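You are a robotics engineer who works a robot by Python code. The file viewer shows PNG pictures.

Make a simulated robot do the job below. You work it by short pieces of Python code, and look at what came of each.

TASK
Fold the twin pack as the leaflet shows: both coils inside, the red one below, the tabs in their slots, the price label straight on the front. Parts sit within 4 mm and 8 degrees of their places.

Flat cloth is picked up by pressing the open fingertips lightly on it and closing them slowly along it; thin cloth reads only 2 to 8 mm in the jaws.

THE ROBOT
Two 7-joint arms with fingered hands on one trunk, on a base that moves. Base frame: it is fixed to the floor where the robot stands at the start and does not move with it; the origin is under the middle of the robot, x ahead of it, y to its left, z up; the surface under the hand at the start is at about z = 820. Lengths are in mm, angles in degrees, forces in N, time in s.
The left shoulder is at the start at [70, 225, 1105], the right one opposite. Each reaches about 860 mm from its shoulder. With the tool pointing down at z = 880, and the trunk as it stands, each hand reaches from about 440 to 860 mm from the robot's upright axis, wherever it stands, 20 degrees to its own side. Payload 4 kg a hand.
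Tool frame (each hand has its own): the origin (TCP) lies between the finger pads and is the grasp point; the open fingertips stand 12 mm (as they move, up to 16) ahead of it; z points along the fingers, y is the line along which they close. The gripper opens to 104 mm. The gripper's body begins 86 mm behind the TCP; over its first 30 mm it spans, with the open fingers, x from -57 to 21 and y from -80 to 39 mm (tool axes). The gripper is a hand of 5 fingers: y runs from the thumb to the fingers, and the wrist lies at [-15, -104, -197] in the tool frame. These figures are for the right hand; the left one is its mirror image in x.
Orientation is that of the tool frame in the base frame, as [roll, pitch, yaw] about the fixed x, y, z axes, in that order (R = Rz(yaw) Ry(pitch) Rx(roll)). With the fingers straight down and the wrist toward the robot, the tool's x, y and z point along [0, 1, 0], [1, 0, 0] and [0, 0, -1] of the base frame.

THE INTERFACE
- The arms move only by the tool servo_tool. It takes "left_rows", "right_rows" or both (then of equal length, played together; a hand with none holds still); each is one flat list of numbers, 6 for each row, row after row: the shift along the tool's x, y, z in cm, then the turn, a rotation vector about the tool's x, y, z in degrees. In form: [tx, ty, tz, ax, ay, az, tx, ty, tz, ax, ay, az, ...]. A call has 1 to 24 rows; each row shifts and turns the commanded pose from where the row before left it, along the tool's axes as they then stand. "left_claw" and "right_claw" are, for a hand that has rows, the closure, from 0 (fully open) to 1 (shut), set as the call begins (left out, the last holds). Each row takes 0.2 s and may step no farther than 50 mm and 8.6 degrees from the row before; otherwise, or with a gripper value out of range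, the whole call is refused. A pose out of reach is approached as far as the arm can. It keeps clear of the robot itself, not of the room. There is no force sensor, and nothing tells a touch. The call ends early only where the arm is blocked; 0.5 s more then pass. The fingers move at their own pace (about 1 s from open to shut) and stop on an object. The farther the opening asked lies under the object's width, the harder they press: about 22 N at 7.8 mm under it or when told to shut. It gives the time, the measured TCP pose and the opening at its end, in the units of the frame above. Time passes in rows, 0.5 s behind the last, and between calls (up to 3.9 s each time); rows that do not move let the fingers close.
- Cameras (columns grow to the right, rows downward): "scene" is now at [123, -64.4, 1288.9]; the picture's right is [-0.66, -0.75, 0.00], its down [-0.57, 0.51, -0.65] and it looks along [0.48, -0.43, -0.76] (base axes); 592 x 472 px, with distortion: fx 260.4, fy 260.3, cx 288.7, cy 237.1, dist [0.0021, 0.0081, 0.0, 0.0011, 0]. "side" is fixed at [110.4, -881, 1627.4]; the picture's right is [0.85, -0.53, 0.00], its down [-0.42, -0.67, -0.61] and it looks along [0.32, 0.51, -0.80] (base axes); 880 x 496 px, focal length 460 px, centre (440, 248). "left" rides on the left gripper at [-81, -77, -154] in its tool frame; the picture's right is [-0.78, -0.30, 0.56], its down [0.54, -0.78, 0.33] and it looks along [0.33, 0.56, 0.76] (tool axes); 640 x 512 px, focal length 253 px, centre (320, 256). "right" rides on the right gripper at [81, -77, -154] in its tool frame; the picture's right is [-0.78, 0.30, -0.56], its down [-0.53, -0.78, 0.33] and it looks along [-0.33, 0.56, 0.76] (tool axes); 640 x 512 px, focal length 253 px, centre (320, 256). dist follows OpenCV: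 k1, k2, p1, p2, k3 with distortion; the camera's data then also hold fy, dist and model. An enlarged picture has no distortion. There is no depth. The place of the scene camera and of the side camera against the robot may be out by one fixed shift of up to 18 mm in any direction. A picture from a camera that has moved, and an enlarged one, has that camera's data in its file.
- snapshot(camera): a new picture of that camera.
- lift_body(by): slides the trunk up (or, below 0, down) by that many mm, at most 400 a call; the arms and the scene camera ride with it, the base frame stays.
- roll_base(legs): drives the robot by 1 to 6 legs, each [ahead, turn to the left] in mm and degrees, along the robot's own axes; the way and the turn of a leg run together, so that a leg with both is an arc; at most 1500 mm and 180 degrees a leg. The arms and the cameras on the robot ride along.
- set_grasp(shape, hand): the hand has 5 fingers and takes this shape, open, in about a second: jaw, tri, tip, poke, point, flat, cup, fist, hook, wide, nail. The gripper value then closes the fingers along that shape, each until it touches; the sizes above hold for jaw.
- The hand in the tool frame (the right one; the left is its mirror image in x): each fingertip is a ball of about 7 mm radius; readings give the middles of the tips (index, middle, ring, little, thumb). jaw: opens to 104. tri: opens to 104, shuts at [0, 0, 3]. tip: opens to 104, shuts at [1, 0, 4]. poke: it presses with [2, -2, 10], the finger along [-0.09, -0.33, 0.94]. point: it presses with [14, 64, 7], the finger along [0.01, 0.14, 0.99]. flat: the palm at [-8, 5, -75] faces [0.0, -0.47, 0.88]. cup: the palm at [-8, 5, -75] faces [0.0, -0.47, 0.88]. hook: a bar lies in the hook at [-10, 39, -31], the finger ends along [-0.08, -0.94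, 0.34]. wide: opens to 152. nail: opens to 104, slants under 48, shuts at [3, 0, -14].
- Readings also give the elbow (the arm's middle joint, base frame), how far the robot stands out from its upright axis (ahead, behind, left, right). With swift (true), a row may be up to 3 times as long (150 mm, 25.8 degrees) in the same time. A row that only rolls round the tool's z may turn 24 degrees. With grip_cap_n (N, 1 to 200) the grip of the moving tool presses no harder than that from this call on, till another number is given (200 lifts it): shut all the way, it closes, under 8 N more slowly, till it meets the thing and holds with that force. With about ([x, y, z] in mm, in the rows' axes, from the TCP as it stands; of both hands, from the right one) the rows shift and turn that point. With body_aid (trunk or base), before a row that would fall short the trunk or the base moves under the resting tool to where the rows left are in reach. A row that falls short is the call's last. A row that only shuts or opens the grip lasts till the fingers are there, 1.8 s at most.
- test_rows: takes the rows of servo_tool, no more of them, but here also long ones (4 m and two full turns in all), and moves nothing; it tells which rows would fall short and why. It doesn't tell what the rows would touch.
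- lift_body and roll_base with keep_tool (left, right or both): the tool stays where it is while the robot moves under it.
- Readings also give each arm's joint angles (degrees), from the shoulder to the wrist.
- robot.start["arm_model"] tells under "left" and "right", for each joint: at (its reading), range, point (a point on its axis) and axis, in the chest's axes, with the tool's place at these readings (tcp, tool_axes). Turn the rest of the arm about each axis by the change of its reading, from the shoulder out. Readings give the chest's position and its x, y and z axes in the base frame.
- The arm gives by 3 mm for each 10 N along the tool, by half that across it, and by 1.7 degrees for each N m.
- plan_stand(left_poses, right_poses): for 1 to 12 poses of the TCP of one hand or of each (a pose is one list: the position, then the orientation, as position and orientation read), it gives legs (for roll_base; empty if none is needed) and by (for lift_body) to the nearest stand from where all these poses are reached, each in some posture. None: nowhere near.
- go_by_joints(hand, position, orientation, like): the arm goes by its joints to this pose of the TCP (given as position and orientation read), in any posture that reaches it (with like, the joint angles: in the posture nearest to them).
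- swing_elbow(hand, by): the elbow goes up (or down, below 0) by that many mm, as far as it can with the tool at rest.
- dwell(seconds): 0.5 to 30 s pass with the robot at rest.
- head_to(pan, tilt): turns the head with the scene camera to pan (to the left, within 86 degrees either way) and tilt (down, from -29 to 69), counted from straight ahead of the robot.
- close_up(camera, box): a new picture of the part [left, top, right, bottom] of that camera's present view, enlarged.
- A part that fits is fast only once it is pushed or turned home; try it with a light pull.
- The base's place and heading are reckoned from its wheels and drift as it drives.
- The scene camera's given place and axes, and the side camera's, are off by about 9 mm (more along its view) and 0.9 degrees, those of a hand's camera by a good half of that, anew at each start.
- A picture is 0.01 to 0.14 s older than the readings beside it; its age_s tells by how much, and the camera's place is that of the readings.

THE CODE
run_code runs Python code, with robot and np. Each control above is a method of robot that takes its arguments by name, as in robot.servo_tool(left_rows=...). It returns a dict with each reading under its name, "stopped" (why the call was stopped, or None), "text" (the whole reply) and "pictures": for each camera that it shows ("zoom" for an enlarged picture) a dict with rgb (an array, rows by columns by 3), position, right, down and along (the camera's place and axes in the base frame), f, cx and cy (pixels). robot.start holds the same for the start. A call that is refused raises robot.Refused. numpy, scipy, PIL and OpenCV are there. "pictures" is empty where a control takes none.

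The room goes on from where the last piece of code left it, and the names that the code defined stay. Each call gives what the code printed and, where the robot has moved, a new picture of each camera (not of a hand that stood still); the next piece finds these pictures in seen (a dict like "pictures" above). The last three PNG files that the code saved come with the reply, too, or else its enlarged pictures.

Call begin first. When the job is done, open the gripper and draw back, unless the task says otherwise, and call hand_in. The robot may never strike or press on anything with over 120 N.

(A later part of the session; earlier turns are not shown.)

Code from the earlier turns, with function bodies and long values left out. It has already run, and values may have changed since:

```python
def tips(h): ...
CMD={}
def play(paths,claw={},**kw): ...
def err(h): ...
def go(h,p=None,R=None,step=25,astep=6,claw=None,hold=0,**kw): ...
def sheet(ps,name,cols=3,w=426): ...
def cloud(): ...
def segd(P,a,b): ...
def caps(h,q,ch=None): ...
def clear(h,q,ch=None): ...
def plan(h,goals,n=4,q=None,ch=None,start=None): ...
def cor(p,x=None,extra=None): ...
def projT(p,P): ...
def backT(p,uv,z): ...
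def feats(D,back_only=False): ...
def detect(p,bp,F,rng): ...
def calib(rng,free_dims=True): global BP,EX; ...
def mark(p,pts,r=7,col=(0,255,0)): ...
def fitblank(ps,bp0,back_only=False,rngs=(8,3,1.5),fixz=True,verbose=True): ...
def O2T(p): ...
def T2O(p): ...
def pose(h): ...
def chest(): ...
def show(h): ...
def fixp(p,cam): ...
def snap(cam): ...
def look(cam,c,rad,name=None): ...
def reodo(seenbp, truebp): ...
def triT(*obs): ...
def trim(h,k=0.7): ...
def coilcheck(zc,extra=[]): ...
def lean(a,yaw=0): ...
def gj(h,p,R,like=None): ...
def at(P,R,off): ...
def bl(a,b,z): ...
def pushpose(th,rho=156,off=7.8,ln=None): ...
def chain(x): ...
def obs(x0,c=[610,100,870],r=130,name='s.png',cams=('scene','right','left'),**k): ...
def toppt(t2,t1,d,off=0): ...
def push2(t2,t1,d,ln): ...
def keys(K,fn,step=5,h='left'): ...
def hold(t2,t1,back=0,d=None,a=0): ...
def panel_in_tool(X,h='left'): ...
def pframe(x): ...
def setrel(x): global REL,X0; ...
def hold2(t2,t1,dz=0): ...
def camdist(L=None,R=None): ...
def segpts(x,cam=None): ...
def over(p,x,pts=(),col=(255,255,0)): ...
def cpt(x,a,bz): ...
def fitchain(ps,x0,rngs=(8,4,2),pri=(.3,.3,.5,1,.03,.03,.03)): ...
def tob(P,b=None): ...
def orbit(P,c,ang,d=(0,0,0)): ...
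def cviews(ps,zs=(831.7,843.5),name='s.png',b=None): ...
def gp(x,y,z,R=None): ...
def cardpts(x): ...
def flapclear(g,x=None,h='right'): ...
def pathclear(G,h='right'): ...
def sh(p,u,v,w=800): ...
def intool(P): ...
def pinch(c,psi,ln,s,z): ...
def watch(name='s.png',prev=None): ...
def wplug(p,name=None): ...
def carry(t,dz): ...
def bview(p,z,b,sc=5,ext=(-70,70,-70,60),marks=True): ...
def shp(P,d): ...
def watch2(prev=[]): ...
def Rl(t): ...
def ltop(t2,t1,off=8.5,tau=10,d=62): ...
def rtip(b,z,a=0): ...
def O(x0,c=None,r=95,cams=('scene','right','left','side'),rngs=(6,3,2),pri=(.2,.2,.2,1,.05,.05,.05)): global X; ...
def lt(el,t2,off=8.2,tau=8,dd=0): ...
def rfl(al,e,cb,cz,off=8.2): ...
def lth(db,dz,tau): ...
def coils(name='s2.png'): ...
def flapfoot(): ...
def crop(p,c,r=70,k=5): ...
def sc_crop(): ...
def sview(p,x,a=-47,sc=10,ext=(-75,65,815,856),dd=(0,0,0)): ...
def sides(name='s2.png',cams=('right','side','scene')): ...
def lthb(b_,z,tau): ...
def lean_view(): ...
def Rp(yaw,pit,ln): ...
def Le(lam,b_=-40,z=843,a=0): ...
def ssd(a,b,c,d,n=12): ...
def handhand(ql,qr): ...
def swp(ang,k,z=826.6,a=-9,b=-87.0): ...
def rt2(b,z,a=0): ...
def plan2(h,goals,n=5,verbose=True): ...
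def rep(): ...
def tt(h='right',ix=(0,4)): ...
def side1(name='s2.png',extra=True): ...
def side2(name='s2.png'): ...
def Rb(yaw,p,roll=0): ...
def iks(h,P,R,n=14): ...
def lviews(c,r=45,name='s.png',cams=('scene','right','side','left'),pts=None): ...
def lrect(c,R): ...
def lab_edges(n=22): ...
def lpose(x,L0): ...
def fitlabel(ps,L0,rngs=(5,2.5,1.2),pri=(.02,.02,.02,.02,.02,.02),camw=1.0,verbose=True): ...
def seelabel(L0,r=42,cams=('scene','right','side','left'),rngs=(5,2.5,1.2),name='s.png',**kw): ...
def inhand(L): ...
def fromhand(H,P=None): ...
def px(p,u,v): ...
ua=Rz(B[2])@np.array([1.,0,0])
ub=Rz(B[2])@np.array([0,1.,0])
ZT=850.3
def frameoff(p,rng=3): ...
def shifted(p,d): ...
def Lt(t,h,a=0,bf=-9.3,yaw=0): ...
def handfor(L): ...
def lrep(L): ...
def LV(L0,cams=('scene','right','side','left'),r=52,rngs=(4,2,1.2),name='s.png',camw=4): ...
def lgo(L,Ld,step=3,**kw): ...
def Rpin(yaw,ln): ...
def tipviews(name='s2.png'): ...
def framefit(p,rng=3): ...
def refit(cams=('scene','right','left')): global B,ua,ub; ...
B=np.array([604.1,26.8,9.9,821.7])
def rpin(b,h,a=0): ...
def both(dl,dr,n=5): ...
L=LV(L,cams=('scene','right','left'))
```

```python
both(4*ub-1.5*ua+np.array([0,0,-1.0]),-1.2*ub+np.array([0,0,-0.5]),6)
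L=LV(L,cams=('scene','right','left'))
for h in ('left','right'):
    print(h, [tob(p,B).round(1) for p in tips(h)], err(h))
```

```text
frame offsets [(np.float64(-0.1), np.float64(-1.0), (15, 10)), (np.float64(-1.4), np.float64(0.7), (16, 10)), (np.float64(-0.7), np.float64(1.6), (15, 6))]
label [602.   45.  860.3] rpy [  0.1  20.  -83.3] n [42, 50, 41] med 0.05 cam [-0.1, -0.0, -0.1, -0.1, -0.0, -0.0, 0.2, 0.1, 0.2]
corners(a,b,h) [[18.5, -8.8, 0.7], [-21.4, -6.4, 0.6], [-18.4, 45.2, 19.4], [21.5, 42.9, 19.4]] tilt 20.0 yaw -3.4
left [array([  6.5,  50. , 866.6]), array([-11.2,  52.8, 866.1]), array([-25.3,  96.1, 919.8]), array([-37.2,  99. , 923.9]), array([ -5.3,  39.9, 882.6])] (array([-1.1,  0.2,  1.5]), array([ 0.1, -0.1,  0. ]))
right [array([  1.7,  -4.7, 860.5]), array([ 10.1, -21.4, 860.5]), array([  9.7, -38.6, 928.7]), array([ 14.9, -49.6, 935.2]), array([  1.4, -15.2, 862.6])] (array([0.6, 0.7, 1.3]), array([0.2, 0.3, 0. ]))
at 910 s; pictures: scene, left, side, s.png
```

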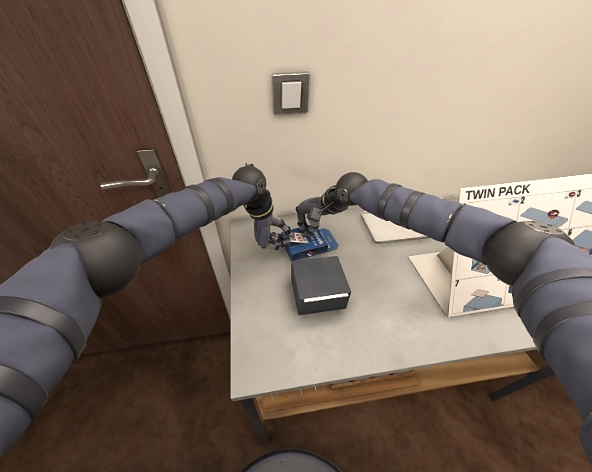

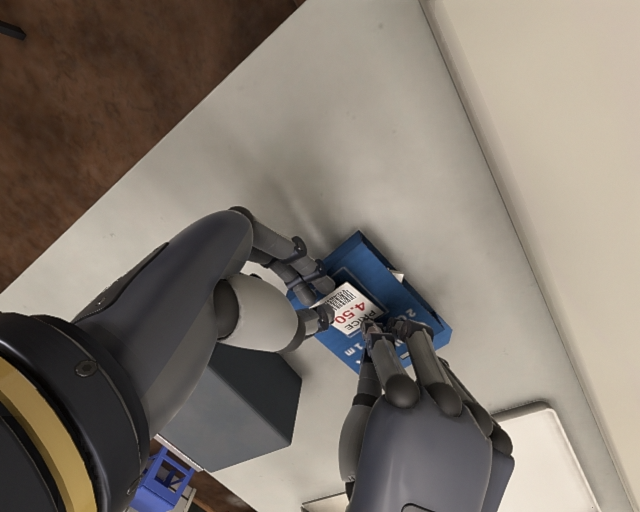

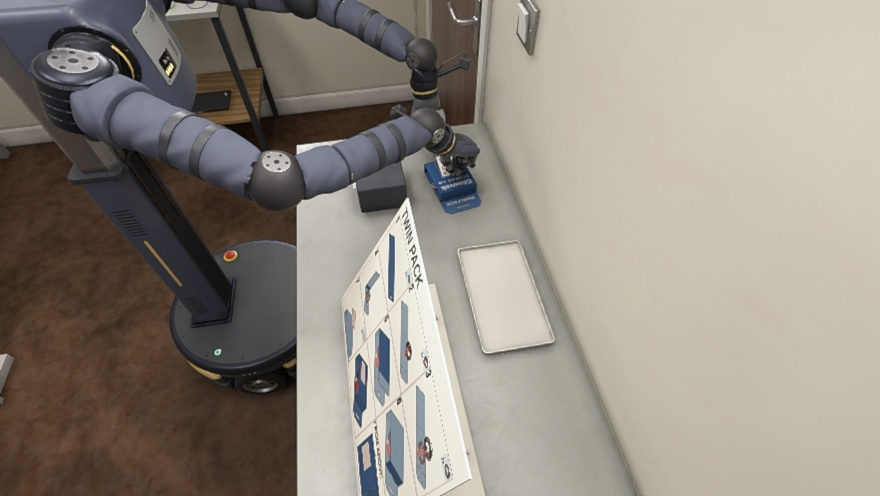

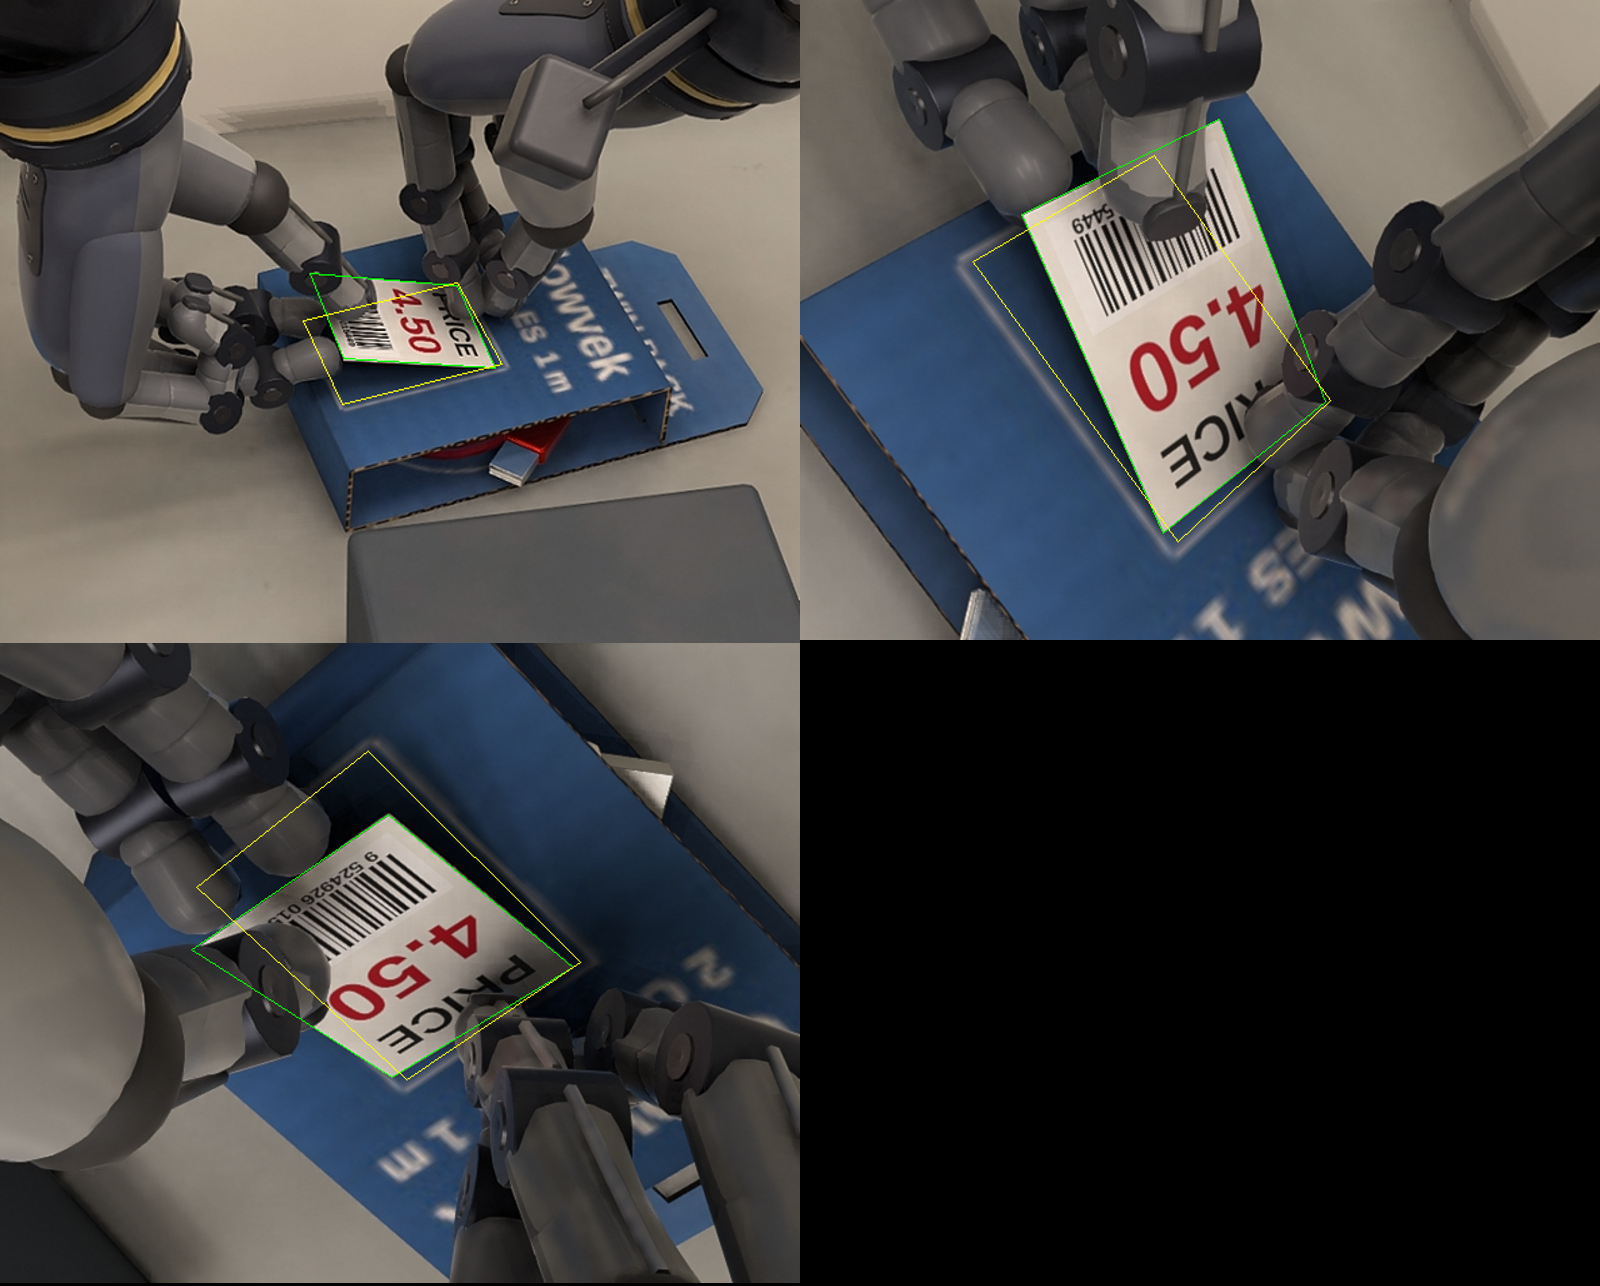

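```python
both(0*ub,np.array([0,0,-0.8]),2)
both(0*ub-1.0*ua,-1.8*ub+np.array([0,0,-0.3]),5)
L=LV(Lt(18,0.5,-1.5,-8,-3.3),cams=('scene','right','left'),rngs=(8,4,2,1.2))
for h in ('left','right'):
    print(h, [tob(p,B).round(1) for p in tips(h)], err(h))
```

```text
frame offsets [(np.float64(-0.0), np.float64(-1.1), (15, 8)), (np.float64(-2.4), np.float64(0.6), (16, 8)), (np.float64(0.4), np.float64(1.3), (16, 8))]
label [602.3  44.8 859.5] rpy [  0.2  20.1 -83.1] n [44, 50, 43] med 0.04 cam [0.2, 0.1, 0.1, 0.1, 0.1, -0.3, -0.3, -0.1, 0.1]
corners(a,b,h) [[18.9, -9.0, -0.2], [-21.1, -6.8, -0.3], [-18.3, 44.8, 18.6], [21.6, 42.6, 18.7]] tilt 20.1 yaw -3.2
left [array([  3.7,  51.3, 866.9]), array([-12.7,  53.1, 865.8]), array([-26.9,  92.3, 918.2]), array([-37.1,  97.5, 922.3]), array([ -6.8,  40.2, 882.3])] (array([-1.6,  0.4,  1.2]), array([ 0.1, -0.1,  0. ]))
right [array([  1.1,  -6.5, 859.6]), array([  9.5, -23.2, 859.6]), array([  9.1, -40.4, 927.8]), array([ 14.4, -51.4, 934.3]), array([  0.8, -17. , 861.7])] (array([0.1, 0.6, 1.5]), array([0.2, 0.3, 0. ]))
at 912 s; pictures: scene, side, s.png
```

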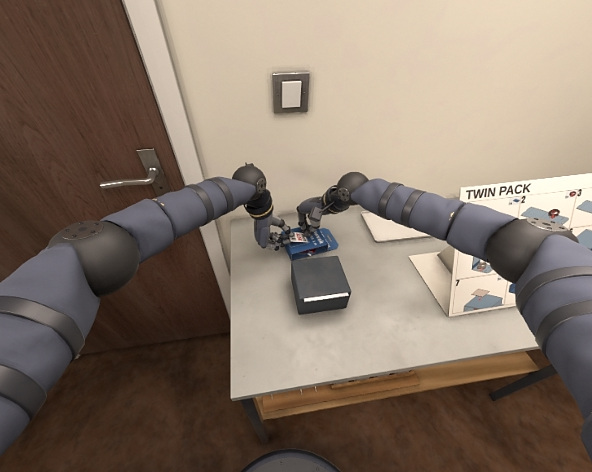

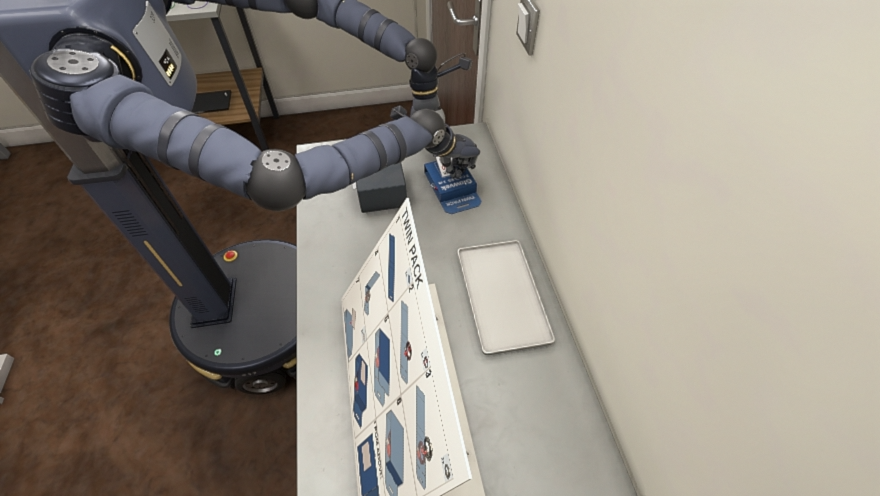

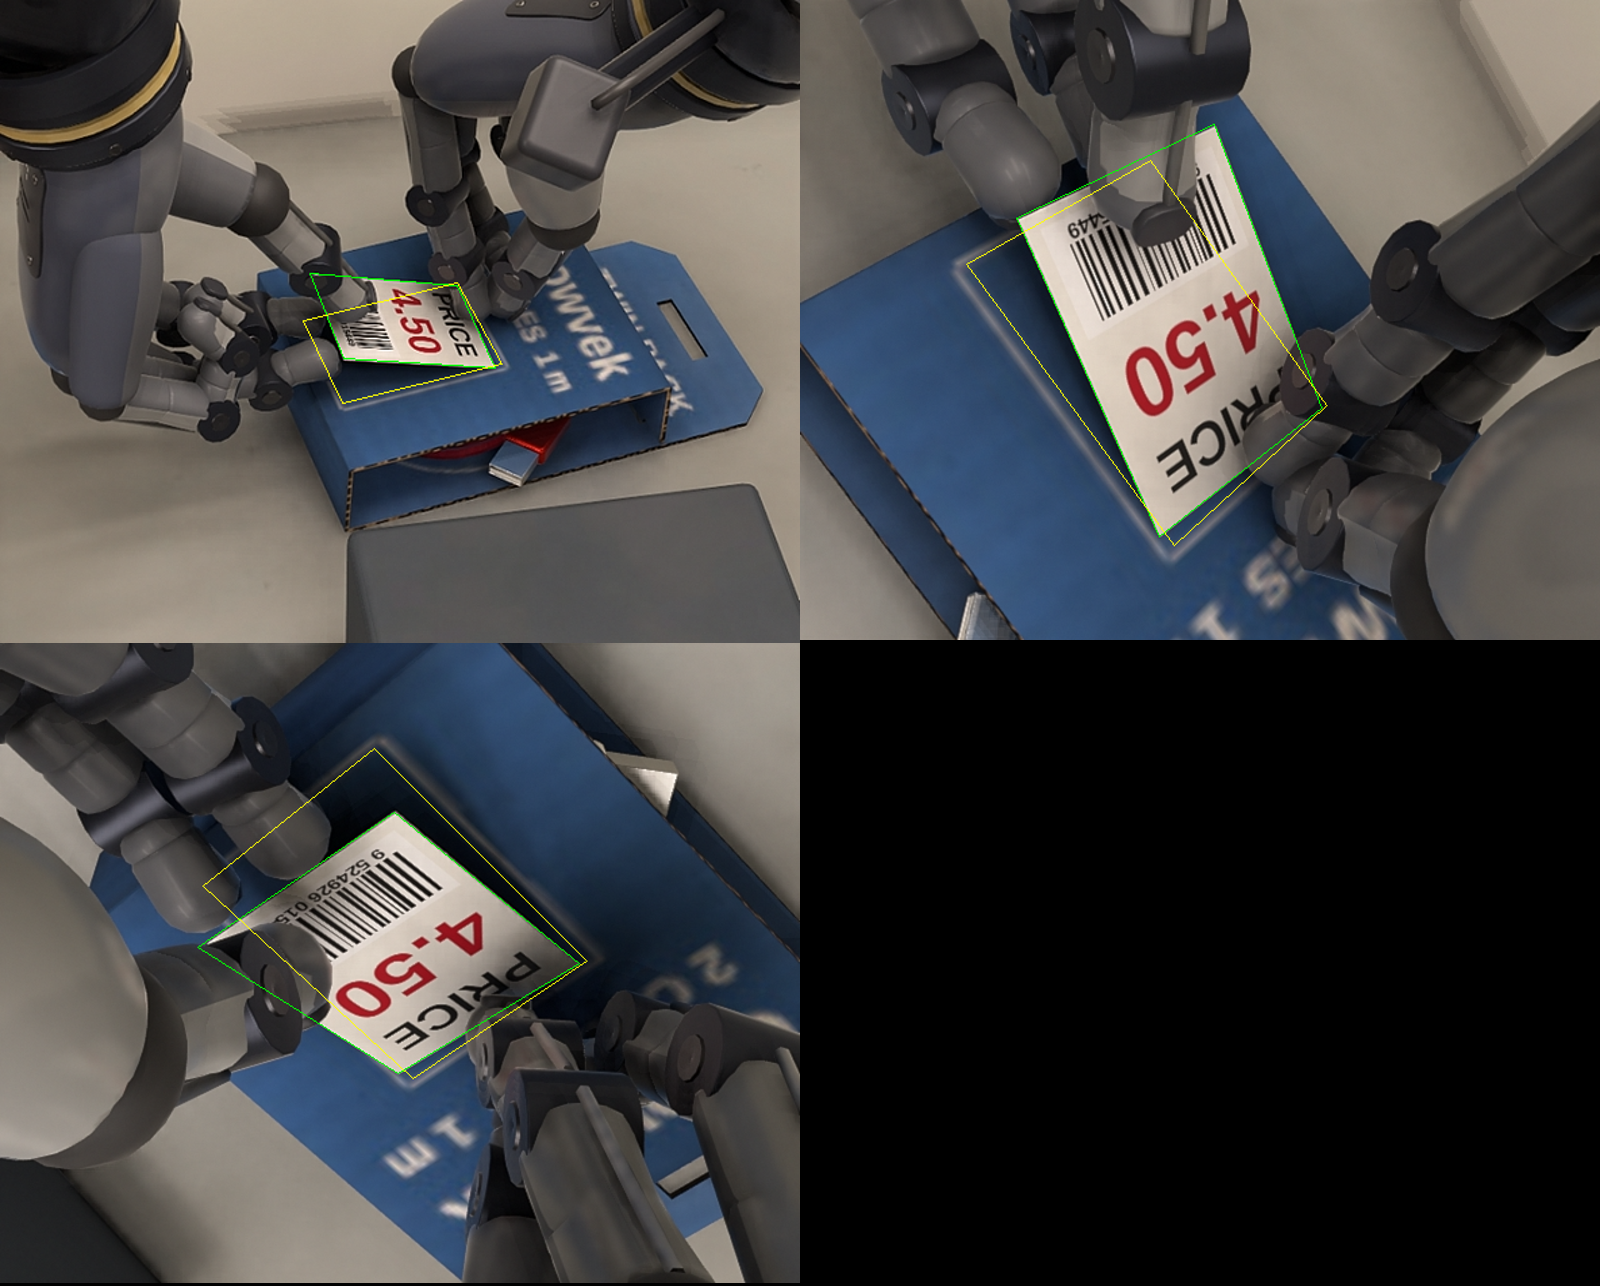

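```python
both(7*ub,[0,0,0],8)
L=LV(Lt(0,0.5,-1.5,-8,-3.3),cams=('scene','right','left'),rngs=(4,2,1.2))
for h in ('left','right'):
    print(h, [tob(p,B).round(1) for p in tips(h)], err(h))
```

```text
frame offsets [(np.float64(0.1), np.float64(-1.0), (13, 7)), (np.float64(-2.3), np.float64(0.7), (21, 6)), (np.float64(0.5), np.float64(1.1), (16, 5))]
label [602.3  46.6 850. ] rpy [  0.1   0.2 -83.4] n [56, 55, 52] med 0.04 cam [0.3, 0.1, 0.1, 0.2, 0.1, -0.3, -0.4, -0.2, 0.3]
corners(a,b,h) [[18.9, -9.0, -0.4], [-21.0, -6.6, -0.5], [-17.7, 48.3, -0.2], [22.2, 45.9, -0.2]] tilt 0.2 yaw -3.4
left [array([  3.5,  58.9, 865.1]), array([-12.9,  60.7, 864. ]), array([-27.1,  98.8, 914.6]), array([-37.9, 103.8, 919.2]), array([ -7. ,  47.8, 880.5])] (array([-2. ,  1. , -0.6]), array([ 0.1, -0.1,  0. ]))
right [array([  1.3,  -6.4, 859.5]), array([  9.7, -23.1, 859.5]), array([  9.3, -40.3, 927.7]), array([ 14.6, -51.3, 934.2]), array([  1. , -16.9, 861.6])] (array([0.2, 0.8, 1.4]), array([0.2, 0.3, 0. ]))
at 914 s; pictures: scene, left, side, s.png
```

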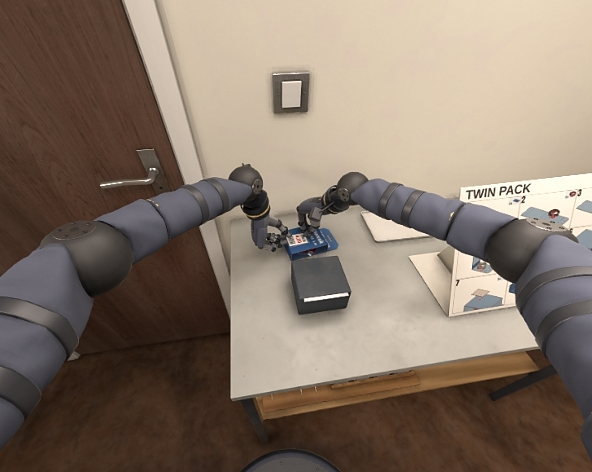

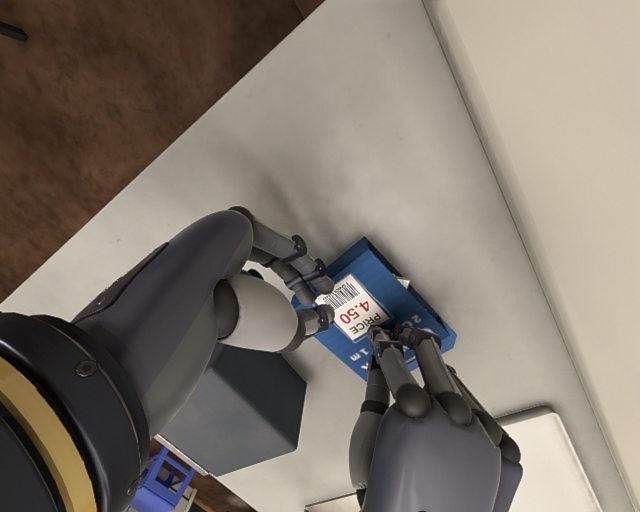

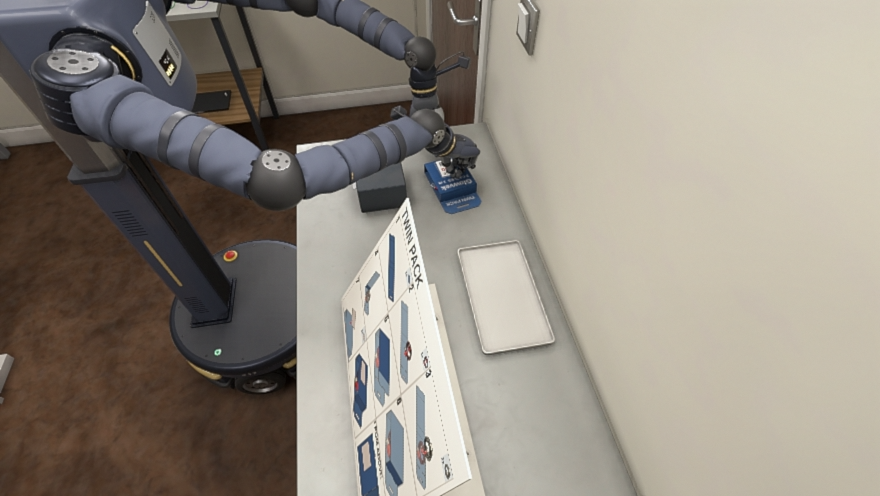

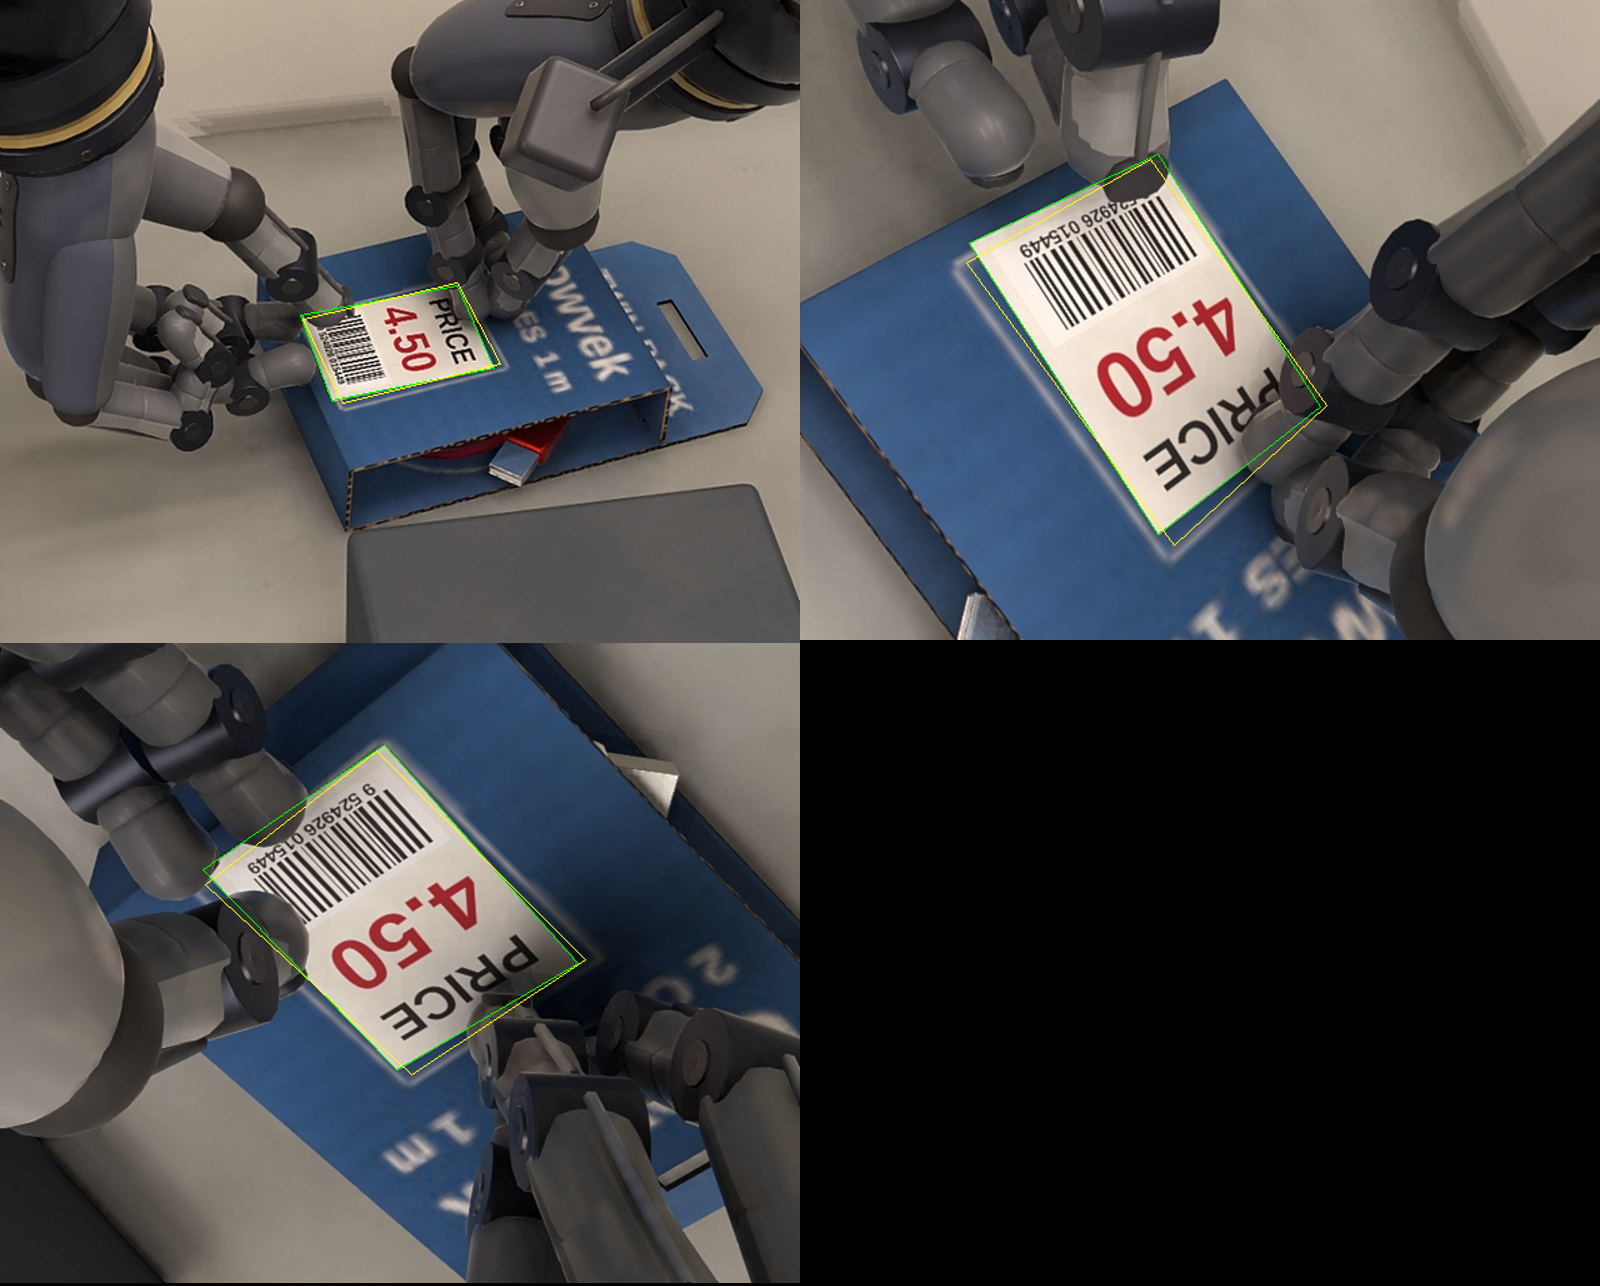

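```python
pl,Rl=CMD['left']
print(plan2('left',[(pl+15*ub+[0,0,5],Rl),(pl+40*ub+[0,0,25],Rl)]))
```

```text
[ 80.   3. -96.  46. -83.  67. -44.] e 0.0 elb [ 331.  384. 1146.] {'leaflet': (389, 'wrist'), 'disp': (72, 'palm'), 'table': (68, 'palm'), 'wall': (76, 'cam'), 'stand': (401, 'palm'), 'hh': (57, 'wrist', 'cam')}
[ 83.   9. -96.  54. -83.  68. -42.] e 0.0 elb [ 333.  416. 1158.] {'leaflet': (403, 'wrist'), 'disp': (85, 'palm'), 'table': (77, 'palm'), 'wall': (80, 'cam'), 'stand': (419, 'palm'), 'hh': (71, 'wrist', 'cam')}
{'leaflet': (389, 'wrist'), 'disp': (72, 'palm'), 'table': (68, 'palm'), 'wall': (76, 'cam'), 'stand': (401, 'palm'), 'hh': (57, 'wrist', 'cam')}
at 914 s; pictures: none, as the robot has not moved
```

```python
pl,Rl=CMD['left']
go('left',pl+15*ub+[0,0,5],Rl,step=5)
go('left',pl+40*ub+[0,0,25],Rl,step=10)
go('right',*rpin(-6.5,16,1),step=3)
print(plan2('right',[rpin(28,16,-4),rpin(28,5,-4)]))
go('right',*rpin(28,16,-4),step=6)
go('right',*rpin(28,10,-4),step=2,hold=1)
print([tob(p,B).round(1) for p in tips('right')], err('right'))
L=LV(L,cams=('scene','right','left'),rngs=(4,2,1.2));tipviews()
```

```text
[ 73.  30. -86.  71.  74. -44.   6.] e 0.0 elb [ 279. -211. 1120.] {'leaflet': (90, 'fore'), 'disp': (85, 'wrist'), 'table': (101, 'palm'), 'wall': (108, 'palm'), 'stand': (244, 'upper'), 'hh': (61, 'wrist', 'cam')}
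[ 73.  30. -87.  70.  74. -43.   6.] e 0.0 elb [ 278. -209. 1115.] {'leaflet': (102, 'fore'), 'disp': (76, 'wrist'), 'table': (90, 'palm'), 'wall': (116, 'palm'), 'stand': (240, 'upper'), 'hh': (62, 'wrist', 'cam')}
{'leaflet': (90, 'fore'), 'disp': (76, 'wrist'), 'table': (90, 'palm'), 'wall': (108, 'palm'), 'stand': (240, 'upper'), 'hh': (61, 'wrist', 'cam')}
[array([ -4.4,  28.5, 862. ]), array([  4. ,  11.8, 862. ]), array([  3.6,  -5.4, 930.2]), array([  8.9, -16.4, 936.7]), array([ -4.7,  18. , 864.1])] (array([-0.1,  0.3,  0.9]), array([0.2, 0.3, 0. ]))
frame offsets [(np.float64(-0.1), np.float64(-1.0), (12, 13)), (np.float64(-1.0), np.float64(-0.7), (16, 8)), (np.float64(-0.4), np.float64(1.2), (18, 5))]
label [602.   47.  851.2] rpy [  0.2   1.2 -83.6] n [64, 57, 41] med 0.02 cam [0.1, -0.1, -0.1, -0.1, 0.0, 0.1, 0.0, 0.1, 0.0]
corners(a,b,h) [[18.6, -8.5, 0.4], [-21.3, -6.0, 0.2], [-17.9, 48.9, 1.4], [22.1, 46.4, 1.6]] tilt 1.2 yaw -3.6
at 920 s; pictures: scene, right, left, side, s.png, s2.png
```

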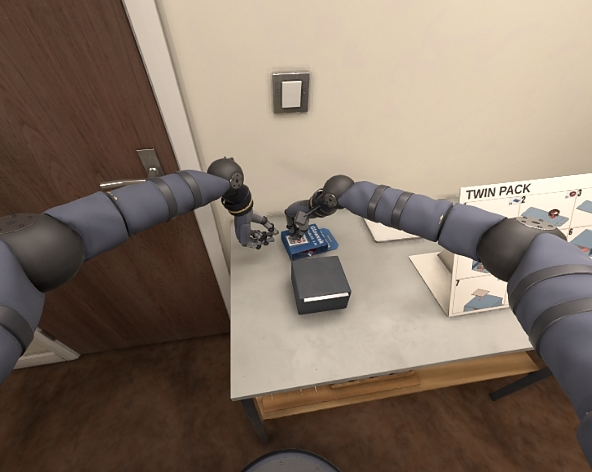

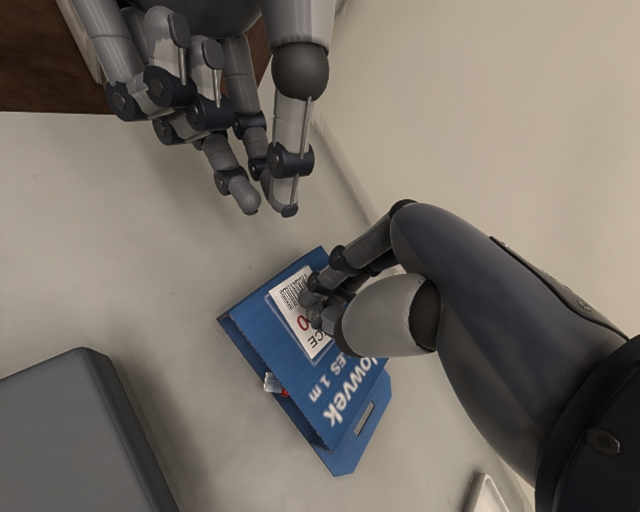

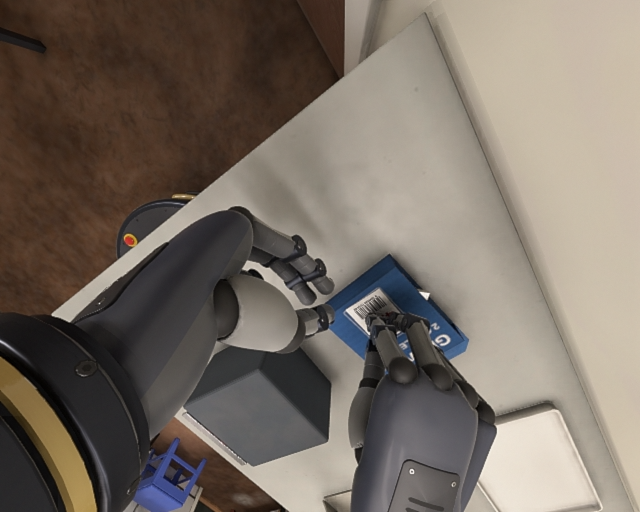

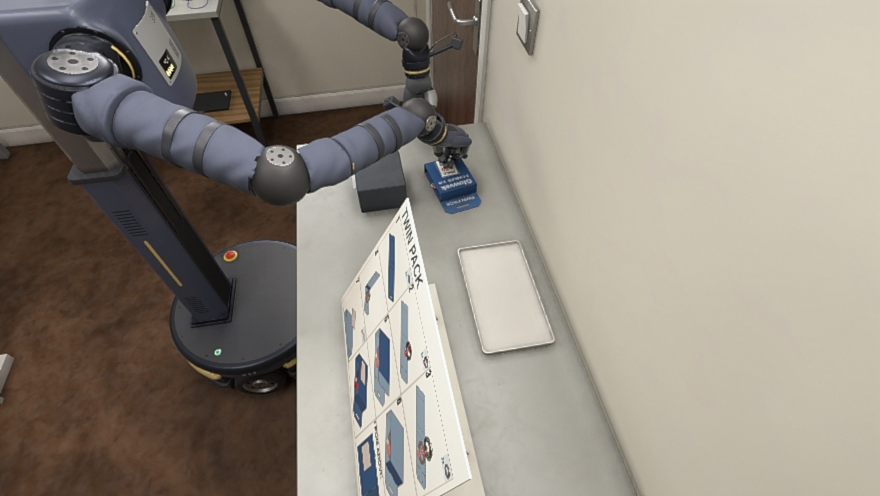

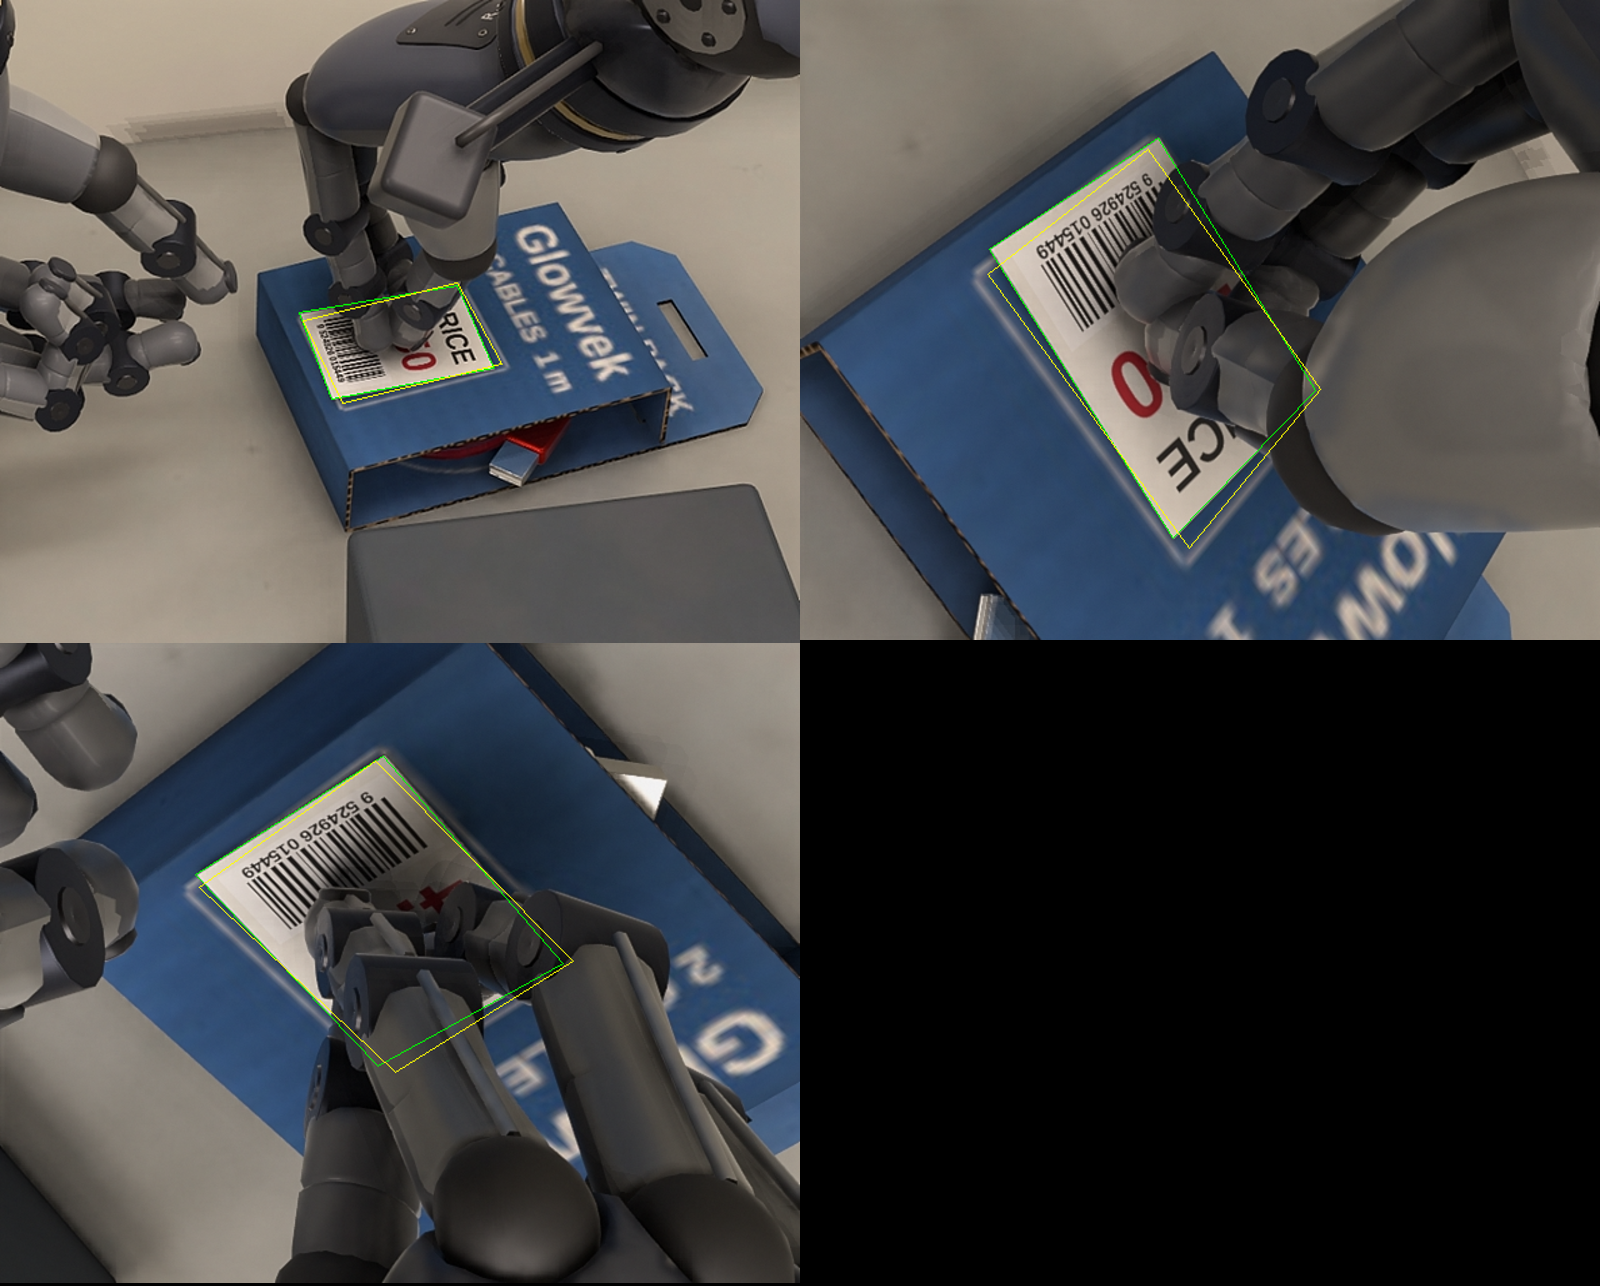

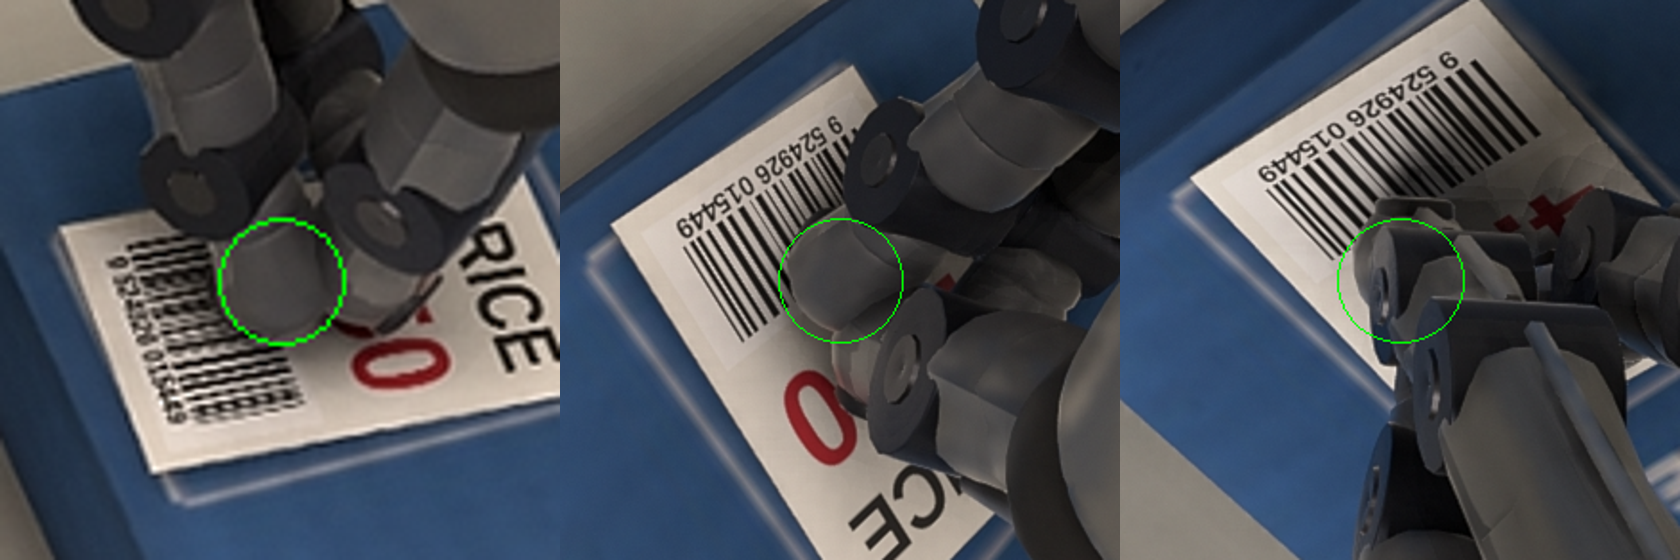

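```python
for h in (8,7,6.3,5.6):
    go('right',*rpin(28,h,-4),step=1,hold=1)
    T=tips('right');print(h,[(tob(p,B)-[0,0,ZT]).round(1).tolist() for p in T[[0,1,4]]], err('right'))
L=LV(L,cams=('scene','right','left'),rngs=(4,2,1.2));tipviews()
```

```text
8 [[-3.4, 29.5, 9.8], [5.0, 12.8, 9.8], [-3.7, 19.0, 11.9]] (array([0.7, 1.5, 1. ]), array([0.2, 0.3, 0. ]))
7 [[-3.2, 29.5, 9.5], [5.2, 12.7, 9.5], [-3.5, 18.9, 11.6]] (array([0.9, 1.4, 1.7]), array([0.2, 0.2, 0. ]))
6.3 [[-2.7, 29.4, 9.1], [5.2, 12.8, 9.4], [-3.5, 19.0, 11.5]] (array([0.9, 1.5, 2.3]), array([0.2, 0.2, 0. ]))
5.6 [[-2.6, 29.5, 8.8], [5.2, 12.7, 9.4], [-3.5, 18.9, 11.5]] (array([0.9, 1.4, 3. ]), array([0.2, 0.2, 0. ]))
frame offsets [(np.float64(-0.0), np.float64(-1.0), (12, 12)), (np.float64(-0.8), np.float64(-0.5), (17, 8)), (np.float64(-0.4), np.float64(1.3), (17, 5))]
label [601.9  47.1 851.3] rpy [  0.3   1.2 -83.6] n [63, 57, 42] med 0.02 cam [0.0, -0.1, -0.2, -0.2, 0.1, 0.3, 0.1, 0.1, -0.1]
corners(a,b,h) [[18.5, -8.5, 0.5], [-21.4, -5.9, 0.4], [-17.9, 49.0, 1.5], [22.0, 46.4, 1.7]] tilt 1.2 yaw -3.6
at 922 s; pictures: scene, side, s.png, s2.png
```

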